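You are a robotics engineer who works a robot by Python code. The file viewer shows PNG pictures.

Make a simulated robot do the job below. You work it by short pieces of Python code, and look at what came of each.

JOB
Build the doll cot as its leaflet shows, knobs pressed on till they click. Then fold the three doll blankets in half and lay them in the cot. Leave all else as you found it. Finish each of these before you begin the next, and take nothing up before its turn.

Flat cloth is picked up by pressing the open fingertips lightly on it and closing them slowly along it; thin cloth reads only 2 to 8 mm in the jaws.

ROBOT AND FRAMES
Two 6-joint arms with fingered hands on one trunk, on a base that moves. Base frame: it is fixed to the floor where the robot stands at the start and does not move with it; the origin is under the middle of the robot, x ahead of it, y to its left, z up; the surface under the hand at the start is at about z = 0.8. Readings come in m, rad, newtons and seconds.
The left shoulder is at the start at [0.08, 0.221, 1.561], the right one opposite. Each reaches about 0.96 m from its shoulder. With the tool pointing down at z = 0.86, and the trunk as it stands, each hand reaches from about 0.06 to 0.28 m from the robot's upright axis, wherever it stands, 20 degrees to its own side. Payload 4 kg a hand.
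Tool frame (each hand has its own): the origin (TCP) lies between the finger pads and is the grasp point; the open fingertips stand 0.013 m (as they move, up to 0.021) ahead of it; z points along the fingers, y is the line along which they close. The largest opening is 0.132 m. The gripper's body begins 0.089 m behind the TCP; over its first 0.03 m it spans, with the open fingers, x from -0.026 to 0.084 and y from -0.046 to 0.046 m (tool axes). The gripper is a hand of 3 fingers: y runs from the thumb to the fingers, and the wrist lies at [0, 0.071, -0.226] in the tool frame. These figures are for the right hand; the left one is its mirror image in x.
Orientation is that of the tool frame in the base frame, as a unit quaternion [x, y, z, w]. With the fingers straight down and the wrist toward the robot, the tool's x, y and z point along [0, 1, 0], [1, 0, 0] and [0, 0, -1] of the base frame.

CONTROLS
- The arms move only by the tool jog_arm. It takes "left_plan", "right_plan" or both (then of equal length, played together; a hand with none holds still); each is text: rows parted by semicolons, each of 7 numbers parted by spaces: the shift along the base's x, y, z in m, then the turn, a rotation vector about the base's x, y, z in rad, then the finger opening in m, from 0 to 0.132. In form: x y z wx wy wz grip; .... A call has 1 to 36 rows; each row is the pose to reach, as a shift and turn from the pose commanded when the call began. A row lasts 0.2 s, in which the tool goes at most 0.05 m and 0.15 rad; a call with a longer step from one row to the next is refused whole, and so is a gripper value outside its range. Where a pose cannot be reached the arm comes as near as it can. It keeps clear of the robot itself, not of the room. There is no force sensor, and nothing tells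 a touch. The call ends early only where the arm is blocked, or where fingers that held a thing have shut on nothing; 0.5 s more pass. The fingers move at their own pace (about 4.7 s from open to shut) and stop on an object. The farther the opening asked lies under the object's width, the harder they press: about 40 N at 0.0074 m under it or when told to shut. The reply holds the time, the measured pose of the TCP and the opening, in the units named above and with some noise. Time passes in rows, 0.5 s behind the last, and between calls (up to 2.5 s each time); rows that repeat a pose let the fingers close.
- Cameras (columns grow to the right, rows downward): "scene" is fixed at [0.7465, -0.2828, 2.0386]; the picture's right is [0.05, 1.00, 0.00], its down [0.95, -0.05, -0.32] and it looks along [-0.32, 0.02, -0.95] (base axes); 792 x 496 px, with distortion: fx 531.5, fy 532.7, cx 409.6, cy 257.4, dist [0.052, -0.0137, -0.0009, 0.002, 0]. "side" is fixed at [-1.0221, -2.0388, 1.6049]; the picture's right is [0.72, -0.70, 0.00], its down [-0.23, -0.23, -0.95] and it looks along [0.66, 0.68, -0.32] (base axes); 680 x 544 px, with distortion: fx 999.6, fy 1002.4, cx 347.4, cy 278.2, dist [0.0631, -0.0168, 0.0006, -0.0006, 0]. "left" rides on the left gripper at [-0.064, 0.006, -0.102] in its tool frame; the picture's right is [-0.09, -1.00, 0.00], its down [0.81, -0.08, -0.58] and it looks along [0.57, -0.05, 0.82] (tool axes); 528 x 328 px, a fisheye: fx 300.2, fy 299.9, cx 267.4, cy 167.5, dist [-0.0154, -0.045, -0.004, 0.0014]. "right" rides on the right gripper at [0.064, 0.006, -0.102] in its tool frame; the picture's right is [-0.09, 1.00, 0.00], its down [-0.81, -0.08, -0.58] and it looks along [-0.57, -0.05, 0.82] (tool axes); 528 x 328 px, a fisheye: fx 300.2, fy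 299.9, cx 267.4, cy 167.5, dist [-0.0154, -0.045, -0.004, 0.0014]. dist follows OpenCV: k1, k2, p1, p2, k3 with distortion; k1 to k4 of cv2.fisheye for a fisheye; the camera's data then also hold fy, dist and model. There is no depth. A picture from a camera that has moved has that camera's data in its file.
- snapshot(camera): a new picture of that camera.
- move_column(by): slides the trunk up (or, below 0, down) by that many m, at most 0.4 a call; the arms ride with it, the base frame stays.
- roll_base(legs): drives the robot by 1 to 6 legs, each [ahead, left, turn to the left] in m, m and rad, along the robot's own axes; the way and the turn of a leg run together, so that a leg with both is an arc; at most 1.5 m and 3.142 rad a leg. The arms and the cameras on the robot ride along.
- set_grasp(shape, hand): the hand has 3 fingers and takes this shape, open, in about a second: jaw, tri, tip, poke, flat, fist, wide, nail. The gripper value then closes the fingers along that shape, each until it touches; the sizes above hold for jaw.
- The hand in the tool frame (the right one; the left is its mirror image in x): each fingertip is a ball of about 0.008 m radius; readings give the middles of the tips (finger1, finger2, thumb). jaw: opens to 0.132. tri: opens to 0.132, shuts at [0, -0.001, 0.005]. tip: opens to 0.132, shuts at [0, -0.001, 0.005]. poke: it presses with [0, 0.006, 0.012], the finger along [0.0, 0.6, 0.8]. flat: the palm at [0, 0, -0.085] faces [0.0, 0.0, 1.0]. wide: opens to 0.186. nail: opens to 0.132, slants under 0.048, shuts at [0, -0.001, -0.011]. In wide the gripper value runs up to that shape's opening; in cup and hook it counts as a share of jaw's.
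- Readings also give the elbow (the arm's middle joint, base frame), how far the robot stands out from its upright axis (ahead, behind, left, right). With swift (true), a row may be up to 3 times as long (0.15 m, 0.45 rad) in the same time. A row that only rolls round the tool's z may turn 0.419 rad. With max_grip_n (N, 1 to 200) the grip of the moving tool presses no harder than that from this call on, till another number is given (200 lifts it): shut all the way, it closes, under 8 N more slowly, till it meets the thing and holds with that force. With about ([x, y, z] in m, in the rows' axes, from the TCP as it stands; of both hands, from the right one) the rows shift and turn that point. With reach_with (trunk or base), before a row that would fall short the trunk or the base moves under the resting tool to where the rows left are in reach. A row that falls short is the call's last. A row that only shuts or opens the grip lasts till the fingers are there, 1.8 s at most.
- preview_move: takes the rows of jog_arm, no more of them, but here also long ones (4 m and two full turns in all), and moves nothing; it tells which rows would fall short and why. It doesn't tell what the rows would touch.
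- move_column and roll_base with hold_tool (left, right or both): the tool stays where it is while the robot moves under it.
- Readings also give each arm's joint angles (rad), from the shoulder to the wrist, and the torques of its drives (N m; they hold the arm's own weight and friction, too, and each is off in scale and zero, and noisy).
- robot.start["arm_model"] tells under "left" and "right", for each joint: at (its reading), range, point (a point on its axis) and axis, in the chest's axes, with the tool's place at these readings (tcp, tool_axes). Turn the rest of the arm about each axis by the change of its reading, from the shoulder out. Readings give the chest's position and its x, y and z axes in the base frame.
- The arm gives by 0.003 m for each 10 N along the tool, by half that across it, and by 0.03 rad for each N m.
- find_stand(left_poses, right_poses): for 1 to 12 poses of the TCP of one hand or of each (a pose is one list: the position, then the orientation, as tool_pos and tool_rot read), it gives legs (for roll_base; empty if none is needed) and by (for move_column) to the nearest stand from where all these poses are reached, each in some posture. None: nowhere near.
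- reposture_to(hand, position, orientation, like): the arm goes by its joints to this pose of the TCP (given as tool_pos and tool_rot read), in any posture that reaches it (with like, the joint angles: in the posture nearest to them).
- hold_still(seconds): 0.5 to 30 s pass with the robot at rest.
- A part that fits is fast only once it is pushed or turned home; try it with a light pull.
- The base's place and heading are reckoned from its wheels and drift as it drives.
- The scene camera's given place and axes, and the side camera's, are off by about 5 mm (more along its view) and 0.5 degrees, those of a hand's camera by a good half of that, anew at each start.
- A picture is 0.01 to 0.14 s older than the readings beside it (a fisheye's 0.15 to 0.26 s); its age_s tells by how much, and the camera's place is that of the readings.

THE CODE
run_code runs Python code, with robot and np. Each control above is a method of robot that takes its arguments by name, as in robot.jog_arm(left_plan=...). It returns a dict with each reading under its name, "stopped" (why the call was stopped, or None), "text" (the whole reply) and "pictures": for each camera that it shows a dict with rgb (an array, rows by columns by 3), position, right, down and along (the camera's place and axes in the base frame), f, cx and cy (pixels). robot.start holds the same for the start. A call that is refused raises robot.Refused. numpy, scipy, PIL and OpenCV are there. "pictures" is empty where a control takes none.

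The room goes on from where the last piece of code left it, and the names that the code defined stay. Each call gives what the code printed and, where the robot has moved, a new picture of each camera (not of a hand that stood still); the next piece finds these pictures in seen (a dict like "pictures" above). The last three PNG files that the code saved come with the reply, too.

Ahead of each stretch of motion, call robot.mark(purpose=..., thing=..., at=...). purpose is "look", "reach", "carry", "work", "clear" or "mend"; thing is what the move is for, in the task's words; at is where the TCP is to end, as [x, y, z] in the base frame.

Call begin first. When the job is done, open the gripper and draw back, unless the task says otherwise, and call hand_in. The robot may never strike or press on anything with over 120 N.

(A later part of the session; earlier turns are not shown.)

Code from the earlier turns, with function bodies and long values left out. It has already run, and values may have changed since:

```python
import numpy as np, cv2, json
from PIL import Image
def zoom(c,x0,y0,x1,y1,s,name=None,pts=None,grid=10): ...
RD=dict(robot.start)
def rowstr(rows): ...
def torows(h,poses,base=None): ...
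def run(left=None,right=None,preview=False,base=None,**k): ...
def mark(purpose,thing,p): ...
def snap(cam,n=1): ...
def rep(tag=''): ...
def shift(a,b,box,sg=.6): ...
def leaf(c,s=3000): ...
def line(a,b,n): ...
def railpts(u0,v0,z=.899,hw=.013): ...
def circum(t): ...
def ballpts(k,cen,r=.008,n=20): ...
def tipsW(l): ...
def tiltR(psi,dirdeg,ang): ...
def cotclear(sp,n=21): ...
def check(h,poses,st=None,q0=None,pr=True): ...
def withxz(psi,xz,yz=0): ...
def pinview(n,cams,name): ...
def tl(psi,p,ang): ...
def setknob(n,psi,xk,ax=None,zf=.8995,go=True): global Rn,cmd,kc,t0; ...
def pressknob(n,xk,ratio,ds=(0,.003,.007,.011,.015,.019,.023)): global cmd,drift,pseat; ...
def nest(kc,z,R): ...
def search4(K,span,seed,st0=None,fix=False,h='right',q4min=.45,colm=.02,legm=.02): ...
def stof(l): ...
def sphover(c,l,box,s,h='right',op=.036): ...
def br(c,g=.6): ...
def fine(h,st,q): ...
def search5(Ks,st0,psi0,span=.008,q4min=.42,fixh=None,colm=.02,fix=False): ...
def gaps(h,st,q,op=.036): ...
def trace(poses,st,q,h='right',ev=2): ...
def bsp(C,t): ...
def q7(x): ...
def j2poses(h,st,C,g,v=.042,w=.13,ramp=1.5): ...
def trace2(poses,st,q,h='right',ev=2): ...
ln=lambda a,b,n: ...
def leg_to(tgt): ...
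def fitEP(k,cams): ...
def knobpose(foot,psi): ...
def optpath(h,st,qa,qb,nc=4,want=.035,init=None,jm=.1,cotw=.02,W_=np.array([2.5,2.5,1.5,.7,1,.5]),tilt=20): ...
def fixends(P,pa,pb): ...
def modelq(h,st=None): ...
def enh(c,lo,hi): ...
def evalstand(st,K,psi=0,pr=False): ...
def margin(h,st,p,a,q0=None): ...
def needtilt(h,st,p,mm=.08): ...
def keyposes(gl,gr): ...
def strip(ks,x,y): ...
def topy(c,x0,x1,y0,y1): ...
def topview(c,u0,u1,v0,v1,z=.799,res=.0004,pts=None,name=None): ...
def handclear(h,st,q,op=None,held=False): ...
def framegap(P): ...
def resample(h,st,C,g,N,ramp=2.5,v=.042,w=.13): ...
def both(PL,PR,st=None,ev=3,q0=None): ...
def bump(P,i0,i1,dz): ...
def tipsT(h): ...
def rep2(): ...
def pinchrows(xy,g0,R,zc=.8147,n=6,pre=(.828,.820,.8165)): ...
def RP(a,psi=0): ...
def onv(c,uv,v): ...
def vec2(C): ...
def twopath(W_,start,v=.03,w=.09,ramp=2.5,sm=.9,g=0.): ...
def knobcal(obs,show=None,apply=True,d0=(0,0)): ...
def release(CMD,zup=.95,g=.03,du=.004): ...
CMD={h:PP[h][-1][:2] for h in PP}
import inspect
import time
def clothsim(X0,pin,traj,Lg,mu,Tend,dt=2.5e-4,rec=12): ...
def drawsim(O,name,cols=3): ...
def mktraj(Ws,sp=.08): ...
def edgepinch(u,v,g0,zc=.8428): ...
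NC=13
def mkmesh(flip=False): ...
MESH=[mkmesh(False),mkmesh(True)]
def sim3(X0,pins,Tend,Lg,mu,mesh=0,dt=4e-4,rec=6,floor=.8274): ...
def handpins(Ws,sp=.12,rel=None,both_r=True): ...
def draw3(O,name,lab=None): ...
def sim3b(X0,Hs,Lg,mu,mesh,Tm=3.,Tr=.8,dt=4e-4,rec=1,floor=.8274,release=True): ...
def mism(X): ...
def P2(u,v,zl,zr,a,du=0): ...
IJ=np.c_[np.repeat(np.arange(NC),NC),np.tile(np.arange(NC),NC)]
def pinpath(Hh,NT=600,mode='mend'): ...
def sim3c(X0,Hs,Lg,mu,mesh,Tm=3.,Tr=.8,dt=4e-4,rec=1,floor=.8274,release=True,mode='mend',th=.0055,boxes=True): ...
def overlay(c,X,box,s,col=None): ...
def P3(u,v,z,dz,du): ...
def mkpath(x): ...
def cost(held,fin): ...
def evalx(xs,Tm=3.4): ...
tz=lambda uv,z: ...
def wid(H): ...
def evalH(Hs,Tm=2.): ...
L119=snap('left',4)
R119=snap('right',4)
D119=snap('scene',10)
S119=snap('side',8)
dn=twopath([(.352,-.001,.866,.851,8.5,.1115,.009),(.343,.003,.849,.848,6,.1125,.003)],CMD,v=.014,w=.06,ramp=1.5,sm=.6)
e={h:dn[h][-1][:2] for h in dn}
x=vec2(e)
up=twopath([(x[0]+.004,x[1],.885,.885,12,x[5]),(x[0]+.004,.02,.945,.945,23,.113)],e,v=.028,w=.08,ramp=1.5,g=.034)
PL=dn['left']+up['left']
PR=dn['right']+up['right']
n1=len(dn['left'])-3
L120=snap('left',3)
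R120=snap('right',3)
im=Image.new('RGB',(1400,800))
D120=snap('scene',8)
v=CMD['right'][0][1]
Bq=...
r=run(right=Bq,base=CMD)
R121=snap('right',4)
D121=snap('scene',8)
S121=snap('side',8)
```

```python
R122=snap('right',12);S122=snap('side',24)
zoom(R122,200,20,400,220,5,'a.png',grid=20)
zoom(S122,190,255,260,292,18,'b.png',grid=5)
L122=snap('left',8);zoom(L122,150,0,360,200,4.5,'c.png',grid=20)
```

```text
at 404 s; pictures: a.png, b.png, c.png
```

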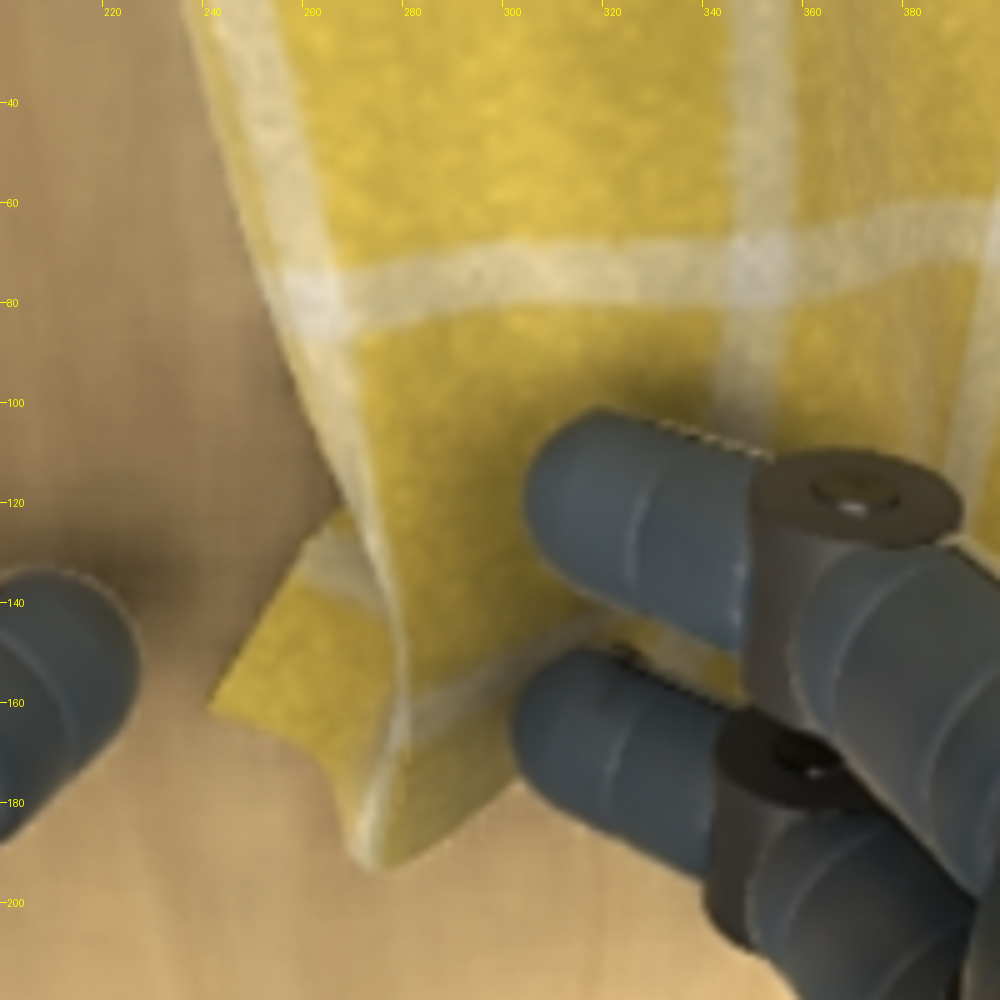

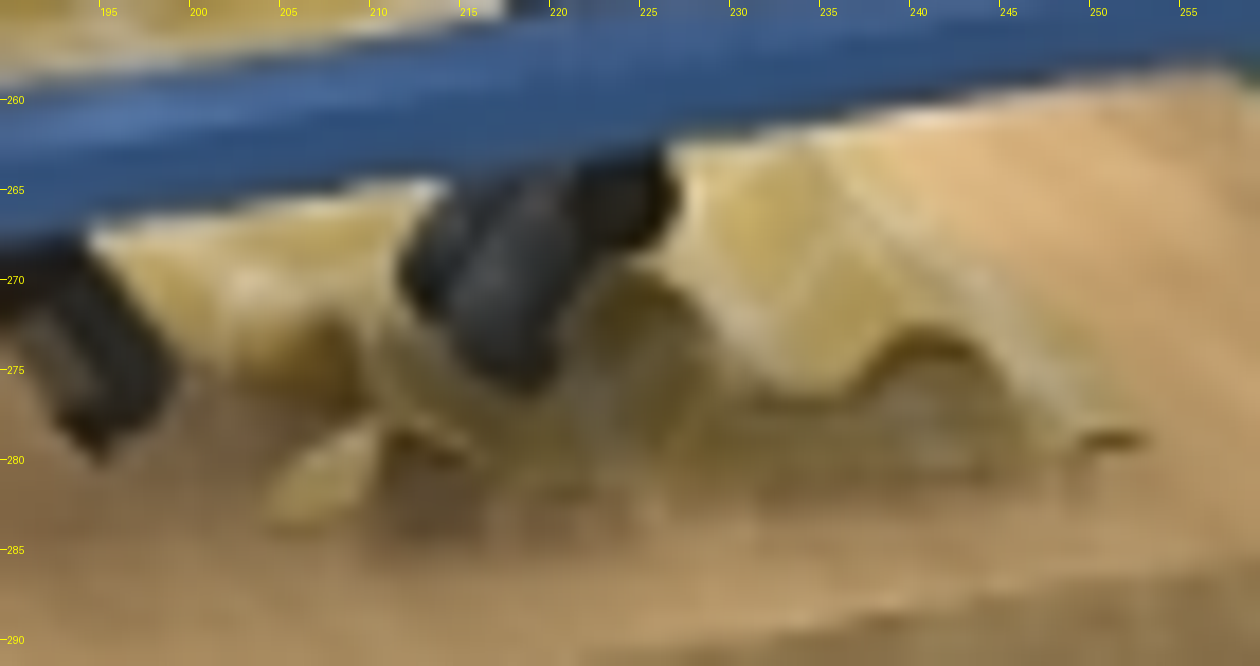

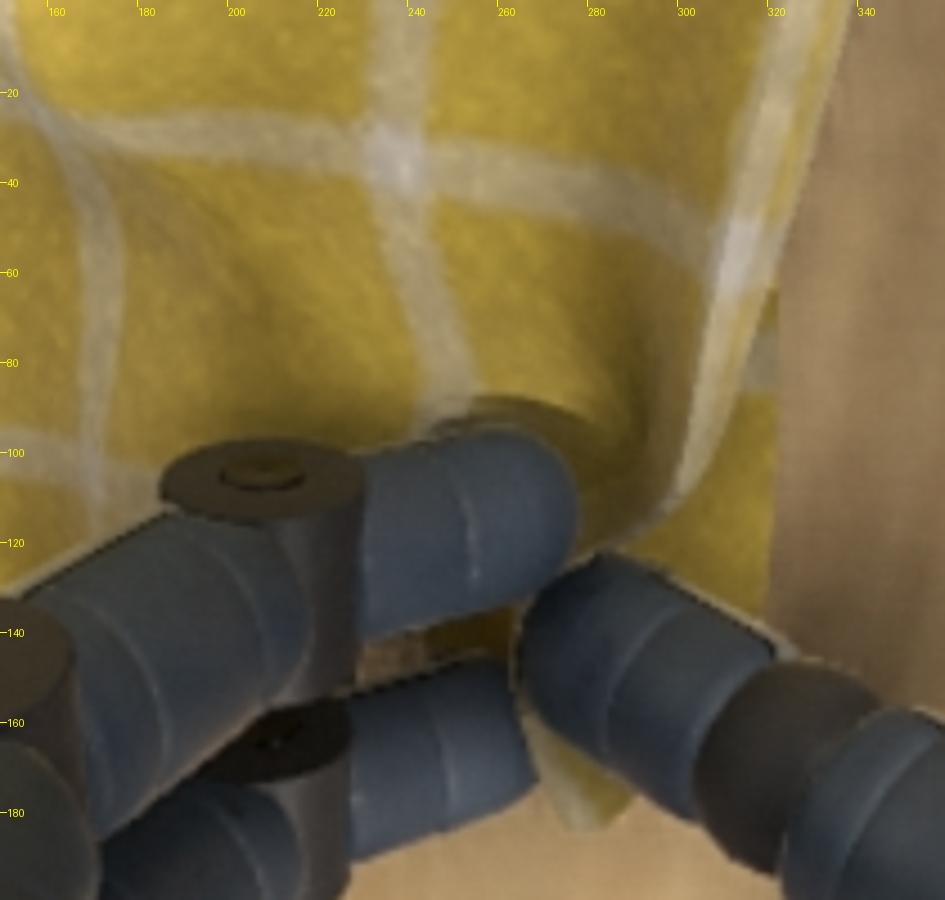

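```python
v=CMD['right'][0][1]-.002
Bq=[(np.array([u,v,z]),RP(a),gg) for u,z,a,gg in((.331,.849,3,.034),(.332,.8472,2.5,.030),(.334,.847,2.5,.024),(.336,.847,2.5,.018),(.3375,.847,2.5,.013),(.338,.847,2.5,0),(.338,.847,2.5,0),(.338,.847,2.5,0))]
q=both([CMD['left']+(0.,)],Bq,ev=0)
mark('mend','yellow doll blanket',Bq[-1][0])
r=run(right=Bq,base=CMD,max_grip_n=20);CMD['right']=Bq[-1][:2];print(r['stopped']);print(tipsT('right').round(4))
if RD['right_opening']>.003:
    up=twopath([(.343,.004,.882,.882,11,.1135,.001)],CMD,v=.016,w=.06,ramp=1.2)
    r=run(left=up['left'],right=up['right'],base=CMD)
    for h in up: CMD[h]=up[h][-1][:2]
    print(r['stopped'])
R123=snap('right',4);L123=snap('left',4);D123=snap('scene',8);S123=snap('side',8)
im=Image.new('RGB',(1400,800));im.paste(topview(L123,.26,.48,.02,.20,z=.827,res=.0003),(0,0));im.paste(topview(R123,.26,.48,-.18,.0,z=.827,res=.0003),(700,0));im.save('a.png')
topview(D123,.18,.56,-.24,.28,z=.83,res=.0005,name='c.png');zoom(S123,170,225,270,295,9,'b.png',grid=0)
```

```text
{'aa': 0.057, 'frame': 0.009, 'leaf': 0.266, 'm': 0.069, 'e': 0.0}
t 406.9 stand [-0.0009  0.0227 -0.0019  1.5781]
  left [0.3458 0.1134 0.8489] psi 0.1 xz -0.0 yz 6.1 op 0.0079 q [-0.391 -0.056  1.381  0.227 -1.871  0.401]
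  right [ 0.3372 -0.1132  0.8468] psi 0.0 xz 0.1 yz 2.6 op 0.0095 q [-0.26  -0.073  1.382  0.168 -1.939  0.265]
None
[[ 0.3453 -0.1012  0.8454]
 [ 0.3444 -0.1255  0.8432]
 [ 0.3317 -0.1134  0.8467]]
t 408.4 stand [-0.0007  0.0225 -0.0019  1.5781]
  left [0.3439 0.1149 0.8817] psi 0.1 xz 0.2 yz 10.8 op 0.0079 q [-0.414 -0.14   1.573  0.208 -1.899  0.44 ]
  right [ 0.3424 -0.1114  0.8814] psi 0.1 xz 0.2 yz 10.7 op 0.0081 q [-0.29  -0.176  1.607  0.15  -1.92   0.302]
None
at 408 s; pictures: scene, right, left, side, a.png, c.png, b.png
```

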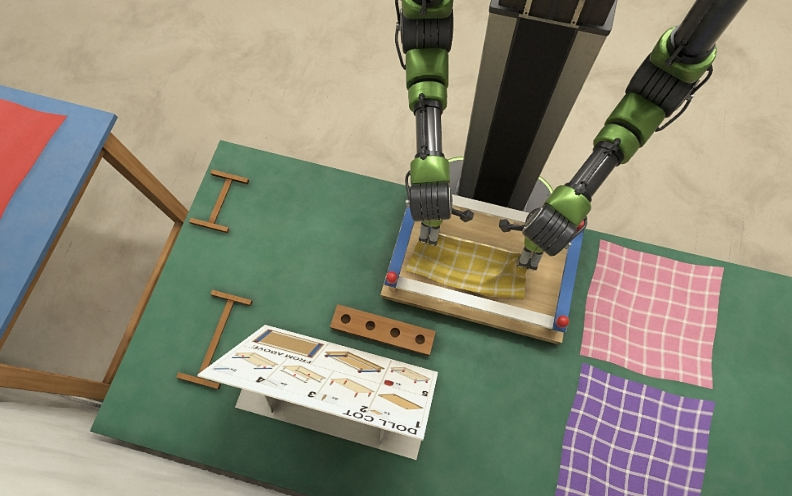

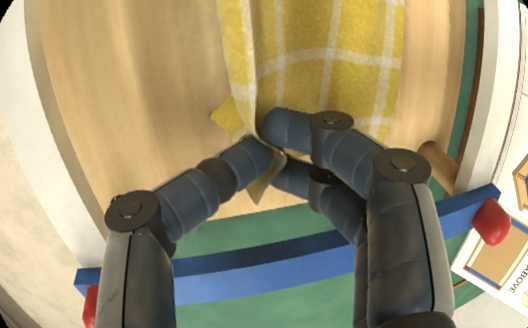

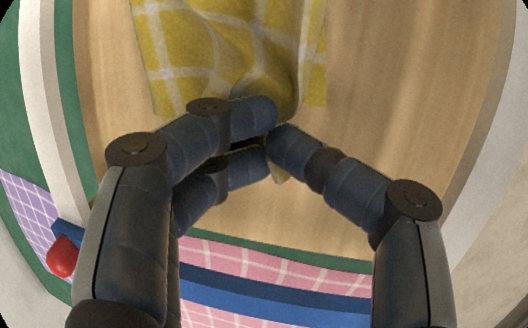

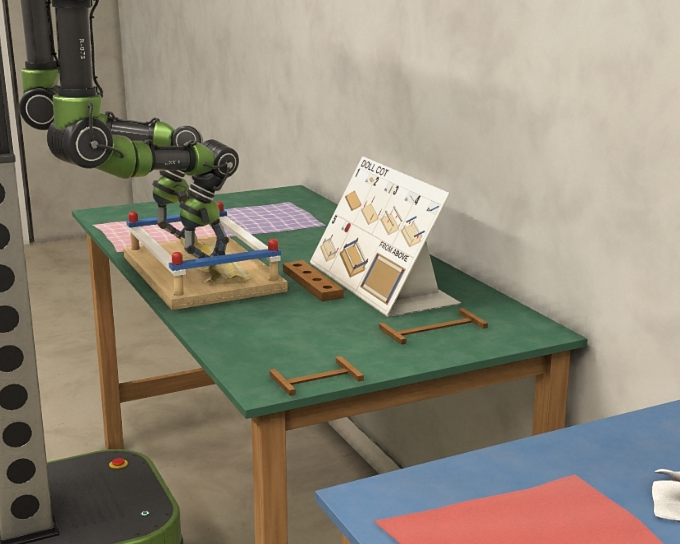

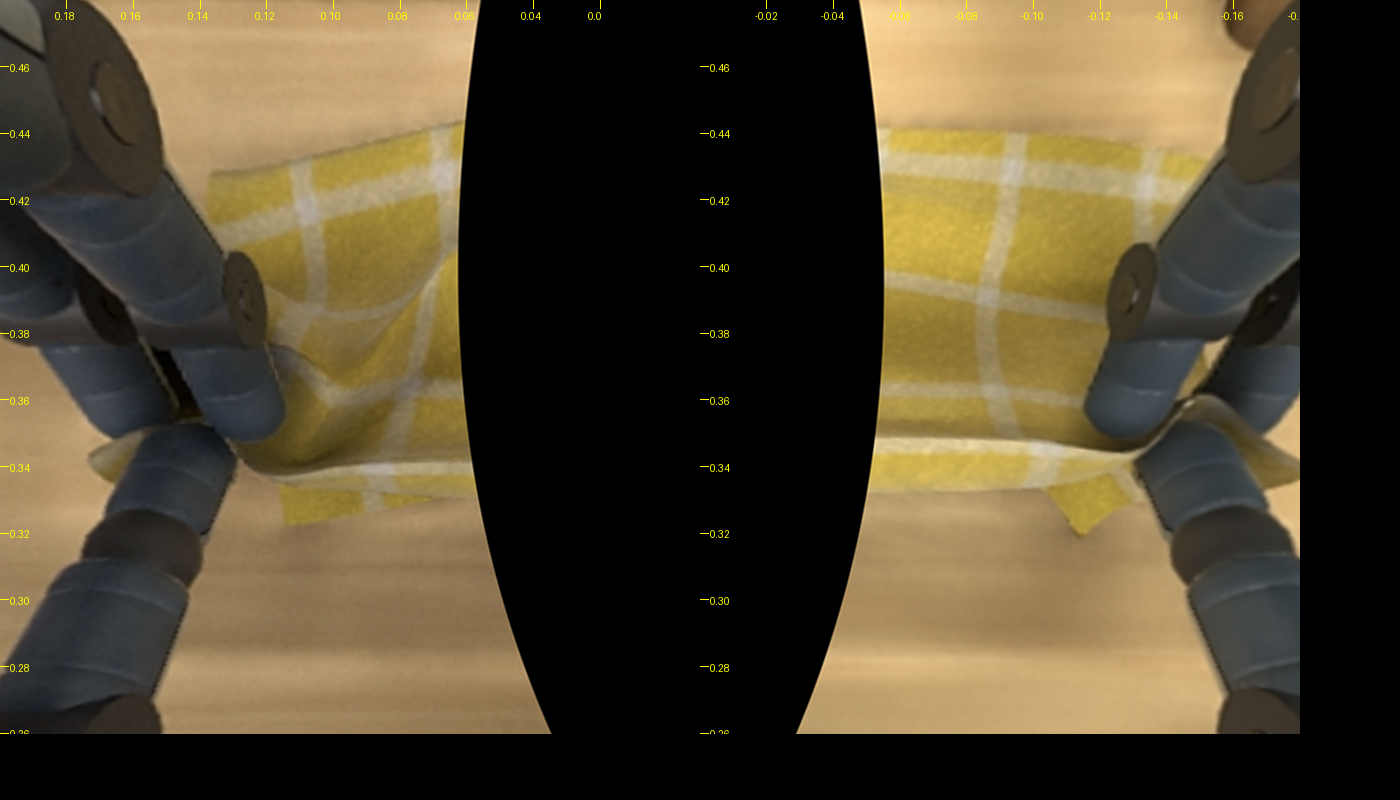

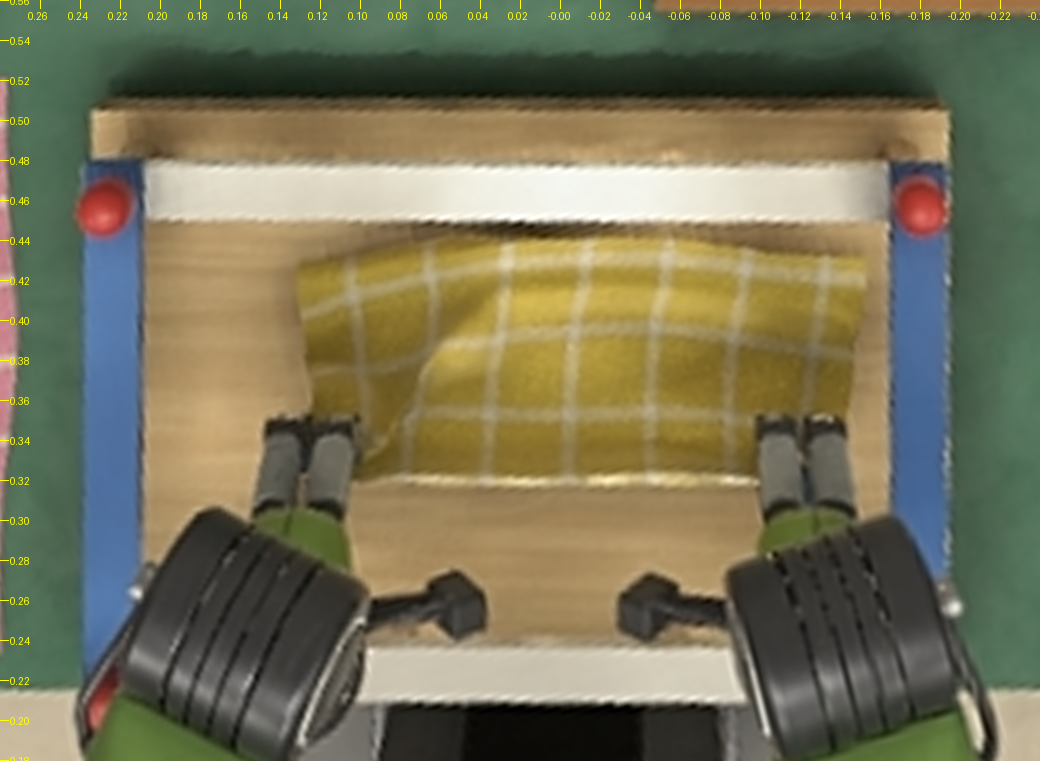

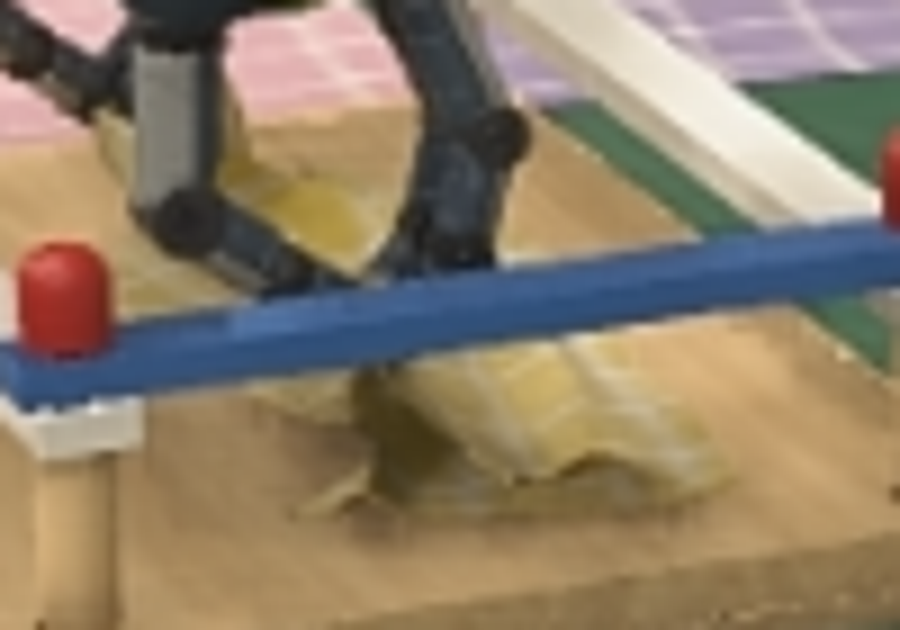

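```python
up=twopath([(.345,.008,.93,.93,20,.1135,.0)],CMD,v=.02,w=.07,ramp=1.2)
mark('mend','yellow doll blanket',up['left'][-1][0])
r=run(left=up['left'],right=up['right'],base=CMD)
for h in up: CMD[h]=up[h][-1][:2]
print(r['stopped'])
R124=snap('right',6);L124=snap('left',6);D124=snap('scene',8);S124=snap('side',12)
im=Image.new('RGB',(1400,800));im.paste(topview(L124,.26,.48,.02,.20,z=.827,res=.0003),(0,0));im.paste(topview(R124,.26,.48,-.18,.0,z=.827,res=.0003),(700,0));im.save('a.png')
topview(D124,.18,.56,-.24,.28,z=.83,res=.0005,name='c.png');zoom(S124,160,215,270,295,9,'b.png',grid=0)
```

```text
t 409.7 stand [-0.0017  0.0227 -0.0019  1.5781]
  left [0.3448 0.1195 0.9298] psi 0.1 xz 0.0 yz 19.6 op 0.0079 q [-0.449 -0.251  1.819  0.159 -1.883  0.478]
  right [ 0.3449 -0.1071  0.9296] psi -0.0 xz 0.2 yz 19.8 op 0.0081 q [-0.34  -0.284  1.845  0.122 -1.892  0.356]
None
at 410 s; pictures: scene, right, left, side, a.png, c.png, b.png
```

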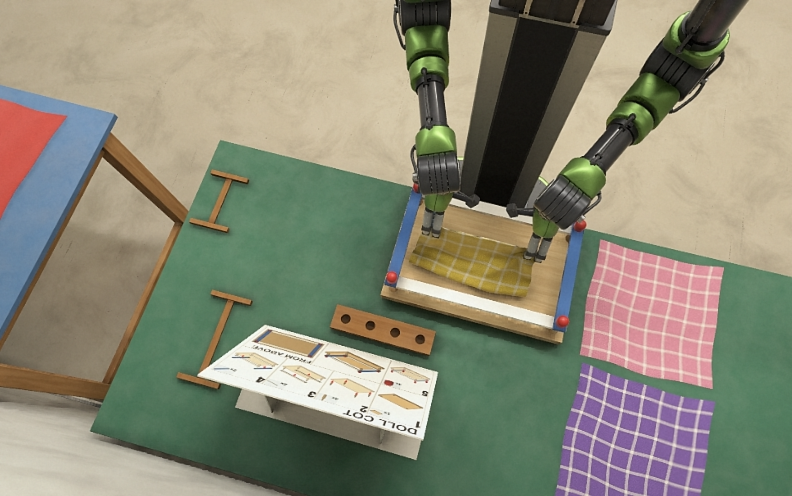

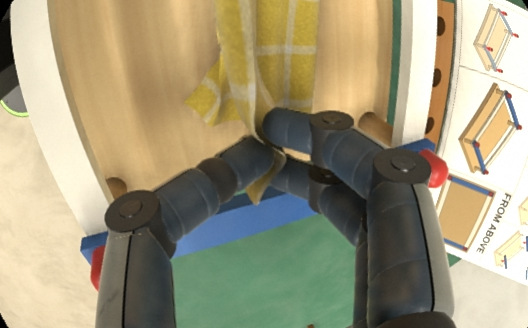

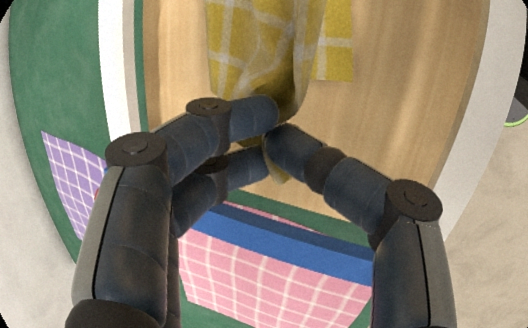

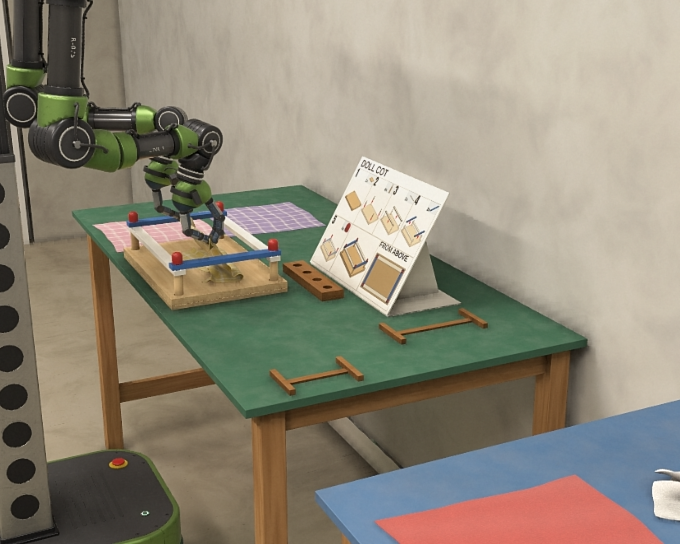

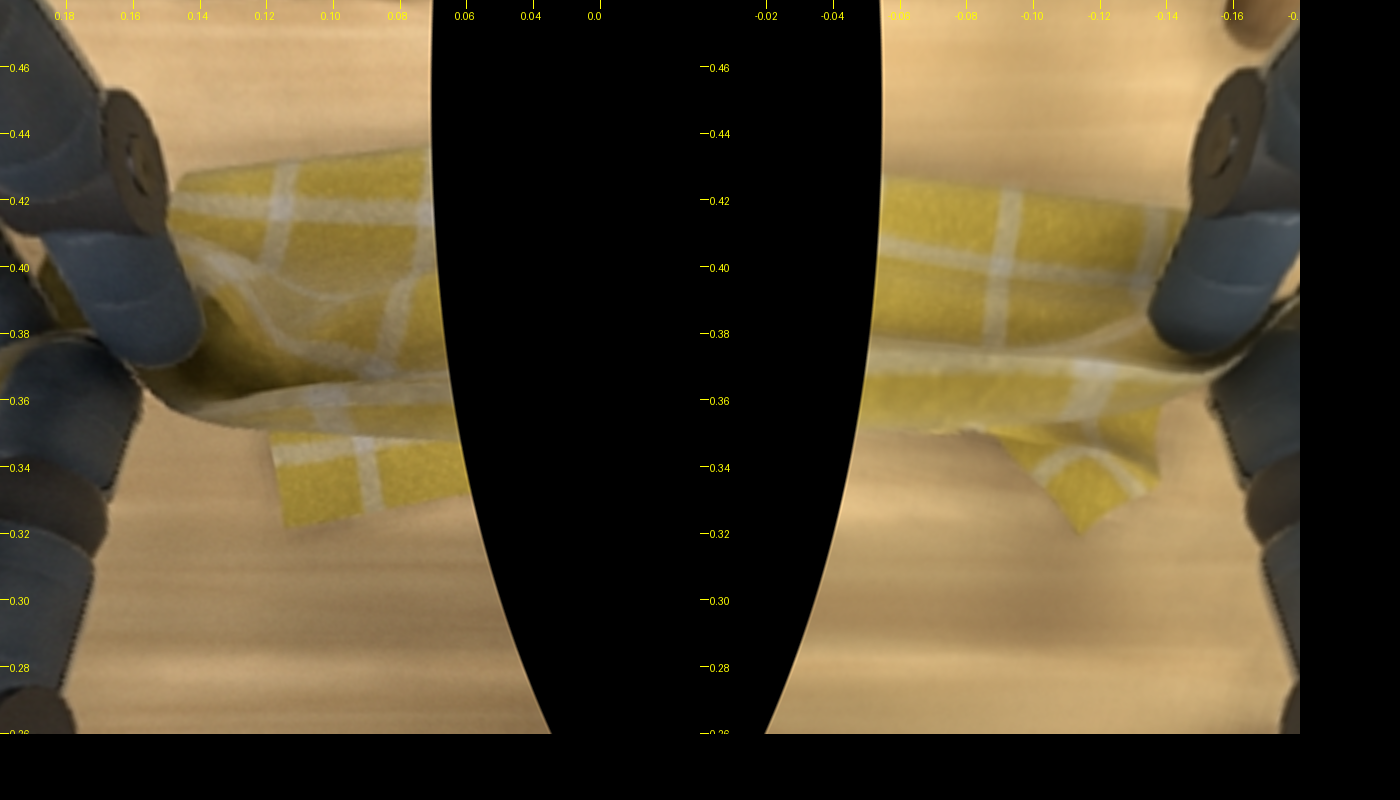

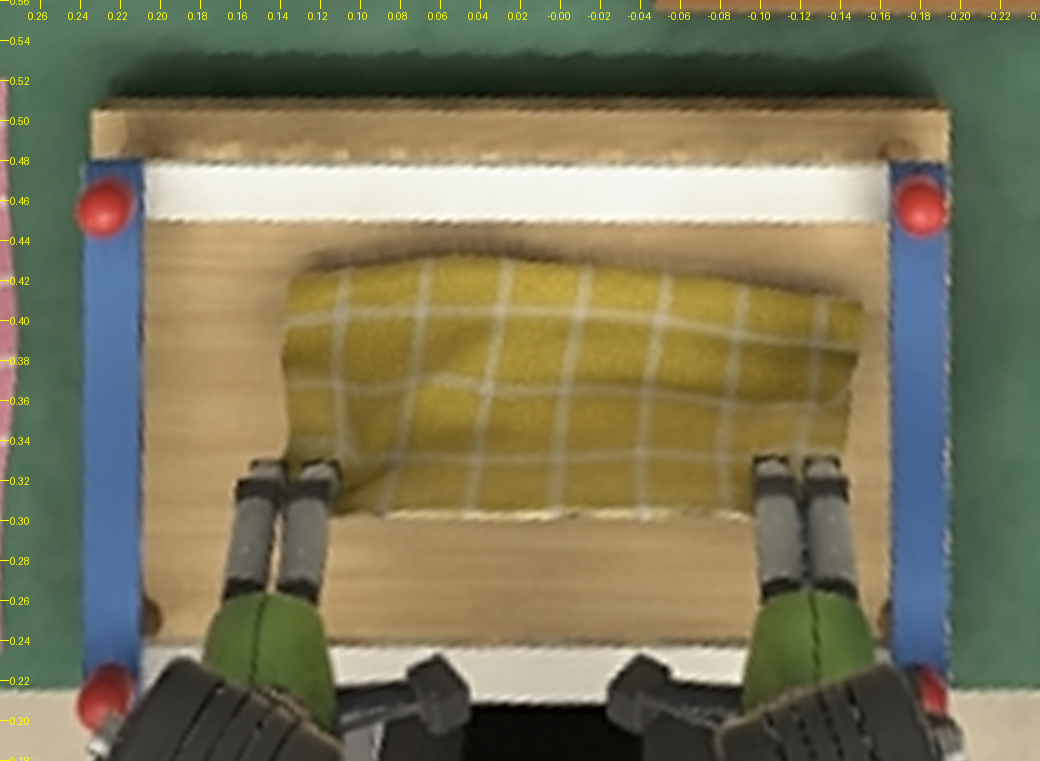

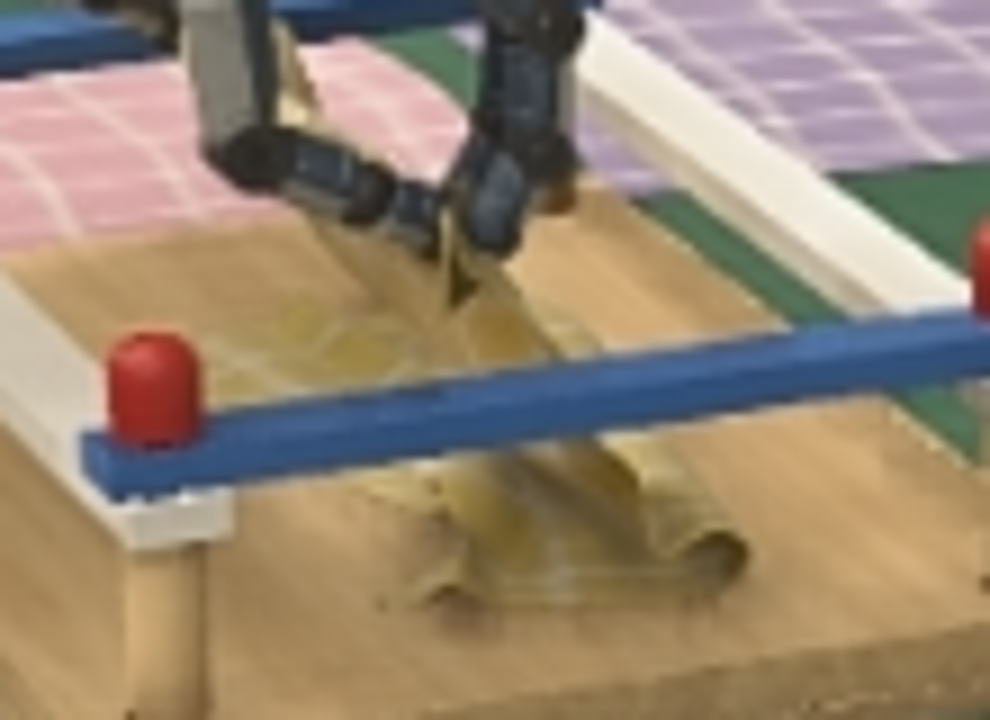

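```python
src=inspect.getsource(pinpath).replace("ix=[NC+1,1,2*NC+1,NC+11,11,2*NC+11,11*NC+11,12*NC+11,10*NC+11] if mode=='mend' else","ix=[NC+1,1,2*NC+1,NC+11,11,2*NC+11,11*NC+11,12*NC+11,10*NC+11] if mode=='mend' else [NC+1,1,2*NC+1,NC+11,11,2*NC+11] if mode=='top' else");exec(src)
for M in MESH: M['ok']=np.linalg.norm(IJ[:,None]-IJ[M['tris']].mean(1)[None],axis=2)>1.45
def wid(H): return [(a[0]-.002,a[1]+.005,a[2]+.005*min(1,(a[2]-.84)/.04),a[3]-.002,a[4]-.012,a[5]+.005*min(1,(a[5]-.84)/.04),a[6]*.6) for a in H]
def Q(u,v,z,a=None): return (u,v+.1133,z,u,v-.1133,z,np.interp(z,[.846,.87,.93,.99,1.08],[6,9,20,31,44]) if a is None else a)
C2=Q(.345,.006,.93)
prof=np.array([(.345,.922),(.343,.945),(.353,.922),(.362,.899),(.372,.877),(.384,.856),(.404,.845),(.425,.850),(.424,.828),(.40,.8274),(.376,.8274),(.352,.8274),(.328,.8274)])
X0=np.zeros((NC,NC,3))
for j in range(NC): X0[:,j]=np.c_[prof[:,0],np.full(NC,.147-j*.0243),prof[:,1]]
X0=np.repeat(X0.reshape(-1,1,3),6,1)
obs={(12,0):(.322,.114,.8274),(12,2):(.332,.067,.8274),(12,12):(.32,-.115,.8274),(12,11):(.337,-.098,.8274),(12,9):(.355,-.075,.85),(8,12):(.415,-.148,.828),(8,0):(.42,.135,.828)}
att=(np.array([i*NC+j for i,j in obs]),np.array(list(obs.values()),np.float32))
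LgE=np.array([.015,.019,.023,.028,.019,.025]);muE=np.array([.3,.3,.3,.3,.6,.6]);EN4={}
for m in(0,1):
    O,_=sim3d(X0,[wid([C2,C2])]*6,LgE,muE,m,Tm=.6,Tr=.5,release=False,att=att,mode='top');EN4[m]=O[-1];print(O[-1,[12*NC,13*NC-1]][...,:2].astype(float).round(3).tolist())
def evalT(Hs,Tm=5.,E=None):
    R_=[];E=E or EN4;global LAST;LAST={}
    for m in(0,1):
        O,held=sim3c(np.concatenate([E[m]]*len(Hs),1),[wid(x) for x in Hs for _ in range(6)],np.tile(LgE,len(Hs)),np.tile(muE,len(Hs)),m,Tm=Tm,Tr=.5,mode='top',rec=8);LAST[m]=O
        Z=O[-1].reshape(NC,NC,-1,3);c=cost(held,O[-1]);R_.append(np.array([c[0],c[1],c[3],Z[12,:,:,0].mean(0),Z[0,:,:,0].mean(0)]).reshape(5,len(Hs),6))
    R_=np.concatenate(R_,2)
    for i in range(len(Hs)): print(i,R_[0,i].mean().round(3));print(R_[2:,i].astype(float).round(3))
    return R_
end=[Q(.332,.018,.864),Q(.334,.018,.851),Q(.348,.018,.846)]
Hs=[[C2,Q(.335,.015,1.045),Q(.40,.018,1.0),Q(.44,.018,.955),Q(.42,.018,.92)]+end,
    [C2,Q(.32,.015,1.055),Q(.39,.018,1.005),Q(.435,.018,.955),Q(.415,.018,.92)]+end,
    [C2,Q(.335,.015,1.02),Q(.40,.018,.995),Q(.44,.018,.955),Q(.42,.018,.92)]+end,
    [C2,Q(.31,.015,1.06),Q(.34,.018,1.05),Q(.40,.018,1.0),Q(.43,.018,.955),Q(.41,.018,.92)]+end]
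t0=time.time();Rr=evalT(Hs);print(time.time()-t0);draw3(LAST[0][:,:,[1,7,13,19]],'a.png')
```

```text
[[[0.336, 0.148], [0.321, 0.124], [0.327, 0.133], [0.321, 0.131], [0.325, 0.138], [0.318, 0.124]], [[0.329, -0.145], [0.328, -0.143], [0.329, -0.145], [0.349, -0.161], [0.329, -0.148], [0.328, -0.147]]]
[[[0.328, 0.145], [0.336, 0.147], [0.34, 0.148], [0.321, 0.136], [0.32, 0.125], [0.32, 0.126]], [[0.327, -0.148], [0.323, -0.146], [0.326, -0.145], [0.338, -0.157], [0.32, -0.139], [0.322, -0.141]]]
0 0.018
[[0.001 0.001 0.002 0.002 0.03  0.001 0.001 0.001 0.002 0.001 0.001 0.001]
 [0.29  0.29  0.292 0.313 0.326 0.321 0.29  0.29  0.292 0.296 0.318 0.322]
 [0.34  0.34  0.326 0.314 0.31  0.322 0.34  0.34  0.326 0.297 0.321 0.322]]
1 0.017
[[0.003 0.001 0.002 0.002 0.028 0.001 0.001 0.001 0.002 0.001 0.001 0.001]
 [0.305 0.29  0.292 0.307 0.325 0.319 0.29  0.29  0.292 0.296 0.318 0.321]
 [0.306 0.341 0.327 0.308 0.309 0.32  0.34  0.341 0.328 0.297 0.32  0.321]]
2 0.02
[[0.001 0.001 0.002 0.003 0.029 0.003 0.001 0.001 0.002 0.001 0.003 0.001]
 [0.289 0.29  0.292 0.318 0.328 0.323 0.29  0.29  0.292 0.296 0.319 0.322]
 [0.34  0.34  0.326 0.318 0.314 0.323 0.34  0.34  0.326 0.297 0.32  0.323]]
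3 0.02
[[0.022 0.001 0.002 0.002 0.026 0.001 0.001 0.001 0.002 0.001 0.001 0.001]
 [0.315 0.29  0.292 0.304 0.323 0.318 0.29  0.29  0.292 0.297 0.317 0.32 ]
 [0.342 0.341 0.328 0.305 0.322 0.319 0.34  0.341 0.328 0.297 0.317 0.321]]
20.29879641532898
at 410 s; pictures: none, as the robot has not moved
```

```python
up=twopath([(.338,.014,1.0,1.0,32,.1135,.0),(.335,.02,1.052,1.052,40,.1135,.0)],CMD,v=.024,w=.08,ramp=1.5)
q=both(up['left'],up['right'],ev=3)
t=robot.preview_move(left_plan=rowstr(torows('left',up['left'],CMD['left'])),right_plan=rowstr(torows('right',up['right'],CMD['right'])))['text']
print([l for l in t.split('\n') if 'fingertips' not in l])
if 'every row is in reach' in t:
    mark('mend','yellow doll blanket',up['left'][-1][0])
    r=run(left=up['left'],right=up['right'],base=CMD)
    for h in up: CMD[h]=up[h][-1][:2]
    print(r['stopped'])
    R125=snap('right',6);L125=snap('left',6);D125=snap('scene',8);S125=snap('side',12)
    im=Image.new('RGB',(1400,800));im.paste(topview(L125,.26,.48,.02,.20,z=.827,res=.0003),(0,0));im.paste(topview(R125,.26,.48,-.18,.0,z=.827,res=.0003),(700,0));im.save('a.png')
    topview(D125,.18,.56,-.24,.28,z=.83,res=.0005,name='c.png');zoom(S125,130,150,290,300,6,'b.png',grid=0)
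```

```text
0 | [0.344 0.122 0.937] psi 0.0 xz 0.0 yz 21.2 m0.13 q4 1.85 fr 0.065 | [ 0.344 -0.105  0.937] psi 0.0 xz 0.0 yz 21.2 m0.12 q4 1.87 fr 0.046 aa 0.057
 3 | [0.338 0.128 1.002] psi 0.0 xz 0.0 yz 32.1 m0.17 q4 2.11 fr 0.107 | [ 0.338 -0.099  1.002] psi 0.0 xz 0.0 yz 32.1 m0.17 q4 2.13 fr 0.101 aa 0.057
 6 | [0.335 0.134 1.052] psi 0.0 xz 0.0 yz 40.0 m0.20 q4 2.28 fr 0.140 | [ 0.335 -0.094  1.052] psi 0.0 xz 0.0 yz 40.0 m0.21 q4 2.29 fr 0.140 aa 0.057
{'aa': 0.057, 'frame': 0.046, 'leaf': 0.298, 'm': 0.122, 'e': 0.0}
['every row is in reach']
t 411.8 stand [-0.0021  0.0228 -0.0019  1.5781]
  left [0.3341 0.1315 1.052 ] psi -0.0 xz 0.3 yz 39.6 op 0.0079 q [-0.597 -0.482  2.288 -0.002 -1.812  0.602]
  right [ 0.3343 -0.0953  1.052 ] psi 0.1 xz 0.0 yz 39.9 op 0.0081 q [-0.555 -0.499  2.297  0.002 -1.799  0.552]
None
at 412 s; pictures: scene, right, left, side, a.png, c.png, b.png
```

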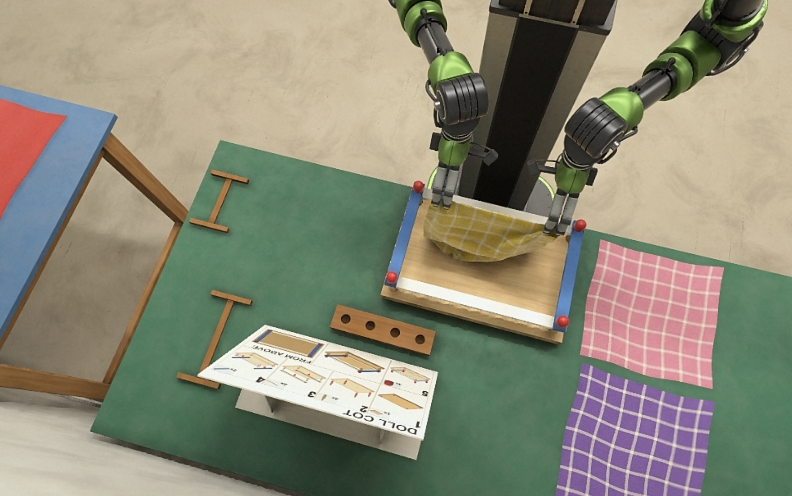

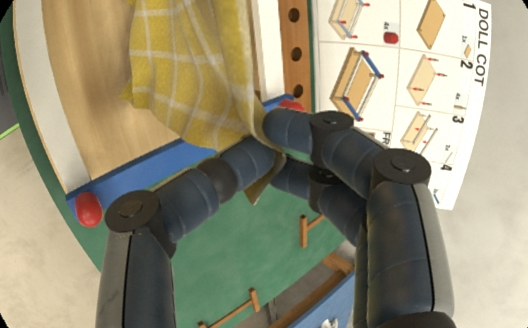

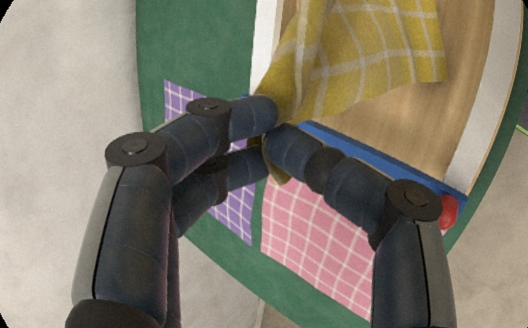

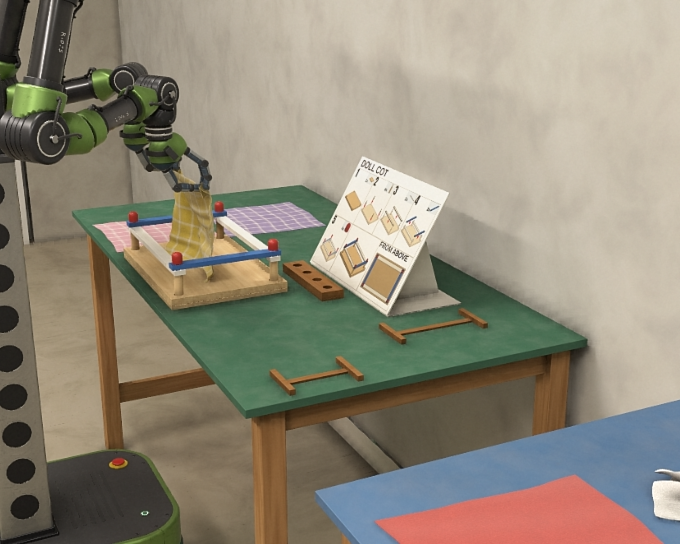

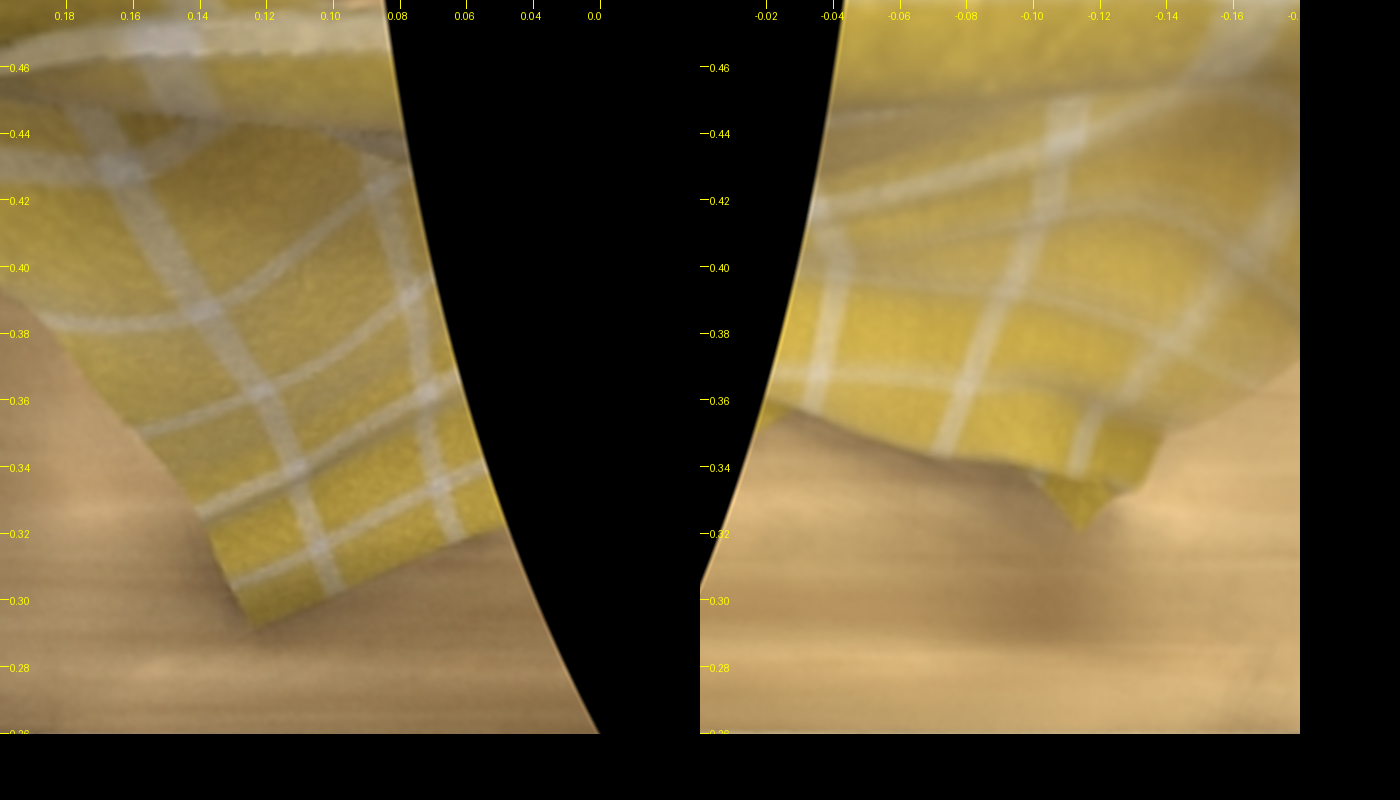

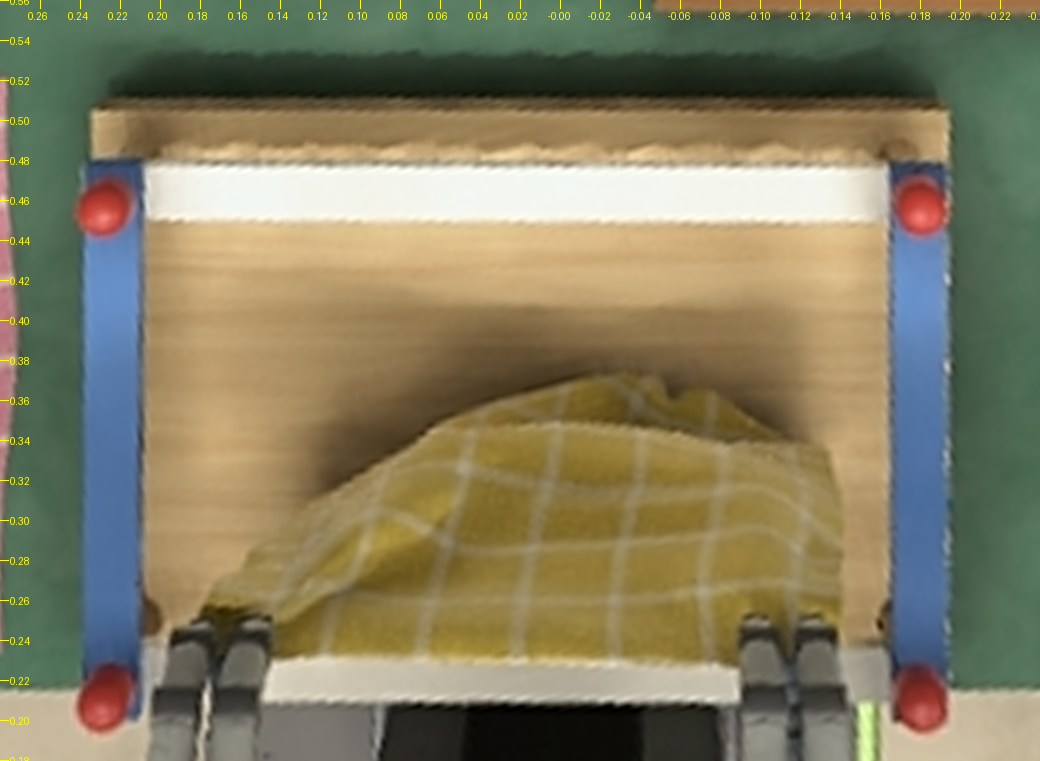

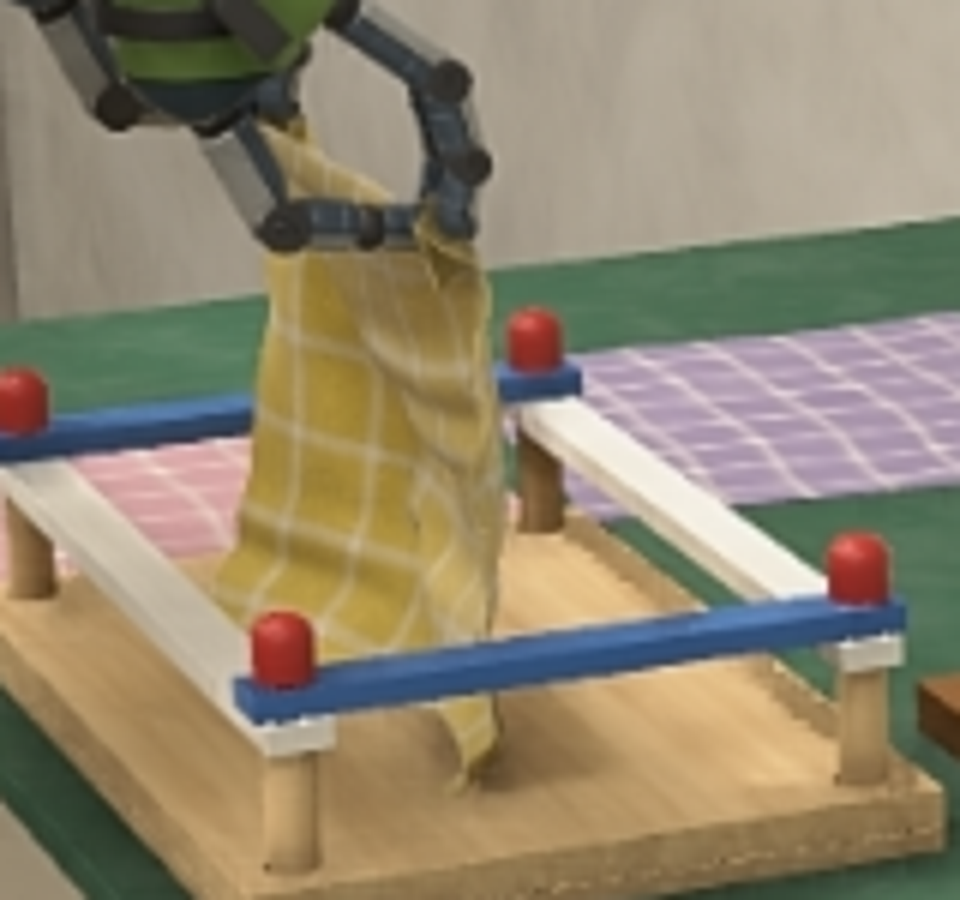

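```python
up=twopath([(.325,.021,1.082,1.082,43,.1135,.0),(.272,.022,1.084,1.084,42,.1135,.0)],CMD,v=.016,w=.08,ramp=1.5)
q=both(up['left'],up['right'],ev=2)
t=robot.preview_move(left_plan=rowstr(torows('left',up['left'],CMD['left'])),right_plan=rowstr(torows('right',up['right'],CMD['right'])))['text']
print([l for l in t.split('\n') if 'fingertips' not in l])
if 'every row is in reach' in t:
    mark('mend','yellow doll blanket',up['left'][-1][0])
    r=run(left=up['left'],right=up['right'],base=CMD)
    for h in up: CMD[h]=up[h][-1][:2]
    print(r['stopped'])
    R126=snap('right',6);L126=snap('left',6);D126=snap('scene',8);S126=snap('side',12)
    im=Image.new('RGB',(1400,800));im.paste(topview(L126,.20,.42,.0,.20,z=.835,res=.0003),(0,0));im.paste(topview(R126,.20,.42,-.18,.02,z=.835,res=.0003),(700,0));im.save('a.png')
    topview(D126,.12,.50,-.24,.28,z=.83,res=.0005,name='c.png');zoom(S126,110,140,290,305,6,'b.png',grid=0)
```

```text
0 | [0.333 0.134 1.057] psi 0.0 xz 0.0 yz 40.5 m0.20 q4 2.30 fr 0.143 | [ 0.333 -0.093  1.057] psi 0.0 xz 0.0 yz 40.5 m0.21 q4 2.30 fr 0.143 aa 0.057
 2 | [0.319 0.135 1.078] psi 0.0 xz 0.0 yz 42.5 m0.19 q4 2.38 fr 0.157 | [ 0.319 -0.092  1.078] psi 0.0 xz 0.0 yz 42.5 m0.18 q4 2.38 fr 0.158 aa 0.057
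 4 | [0.292 0.135 1.083] psi 0.0 xz 0.0 yz 42.4 m0.14 q4 2.42 fr 0.155 | [ 0.292 -0.092  1.083] psi 0.0 xz 0.0 yz 42.4 m0.14 q4 2.43 fr 0.156 aa 0.057
 6 | [0.272 0.136 1.084] psi 0.0 xz 0.0 yz 42.0 m0.12 q4 2.45 fr 0.153 | [ 0.272 -0.092  1.084] psi 0.0 xz 0.0 yz 42.0 m0.11 q4 2.45 fr 0.155 aa 0.057
{'aa': 0.057, 'frame': 0.143, 'leaf': 0.363, 'm': 0.112, 'e': 0.0}
['every row is in reach']
t 414.8 stand [-0.0027  0.0228 -0.0019  1.5781]
  left [0.2718 0.1337 1.0842] psi 0.0 xz 0.2 yz 41.8 op 0.0079 q [-0.853 -0.642  2.452 -0.028 -1.792  0.853]
  right [ 0.2716 -0.093   1.0835] psi -0.1 xz 0.1 yz 41.9 op 0.0081 q [-0.826 -0.658  2.457 -0.023 -1.777  0.819]
None
at 416 s; pictures: scene, right, left, side, a.png, c.png, b.png
```

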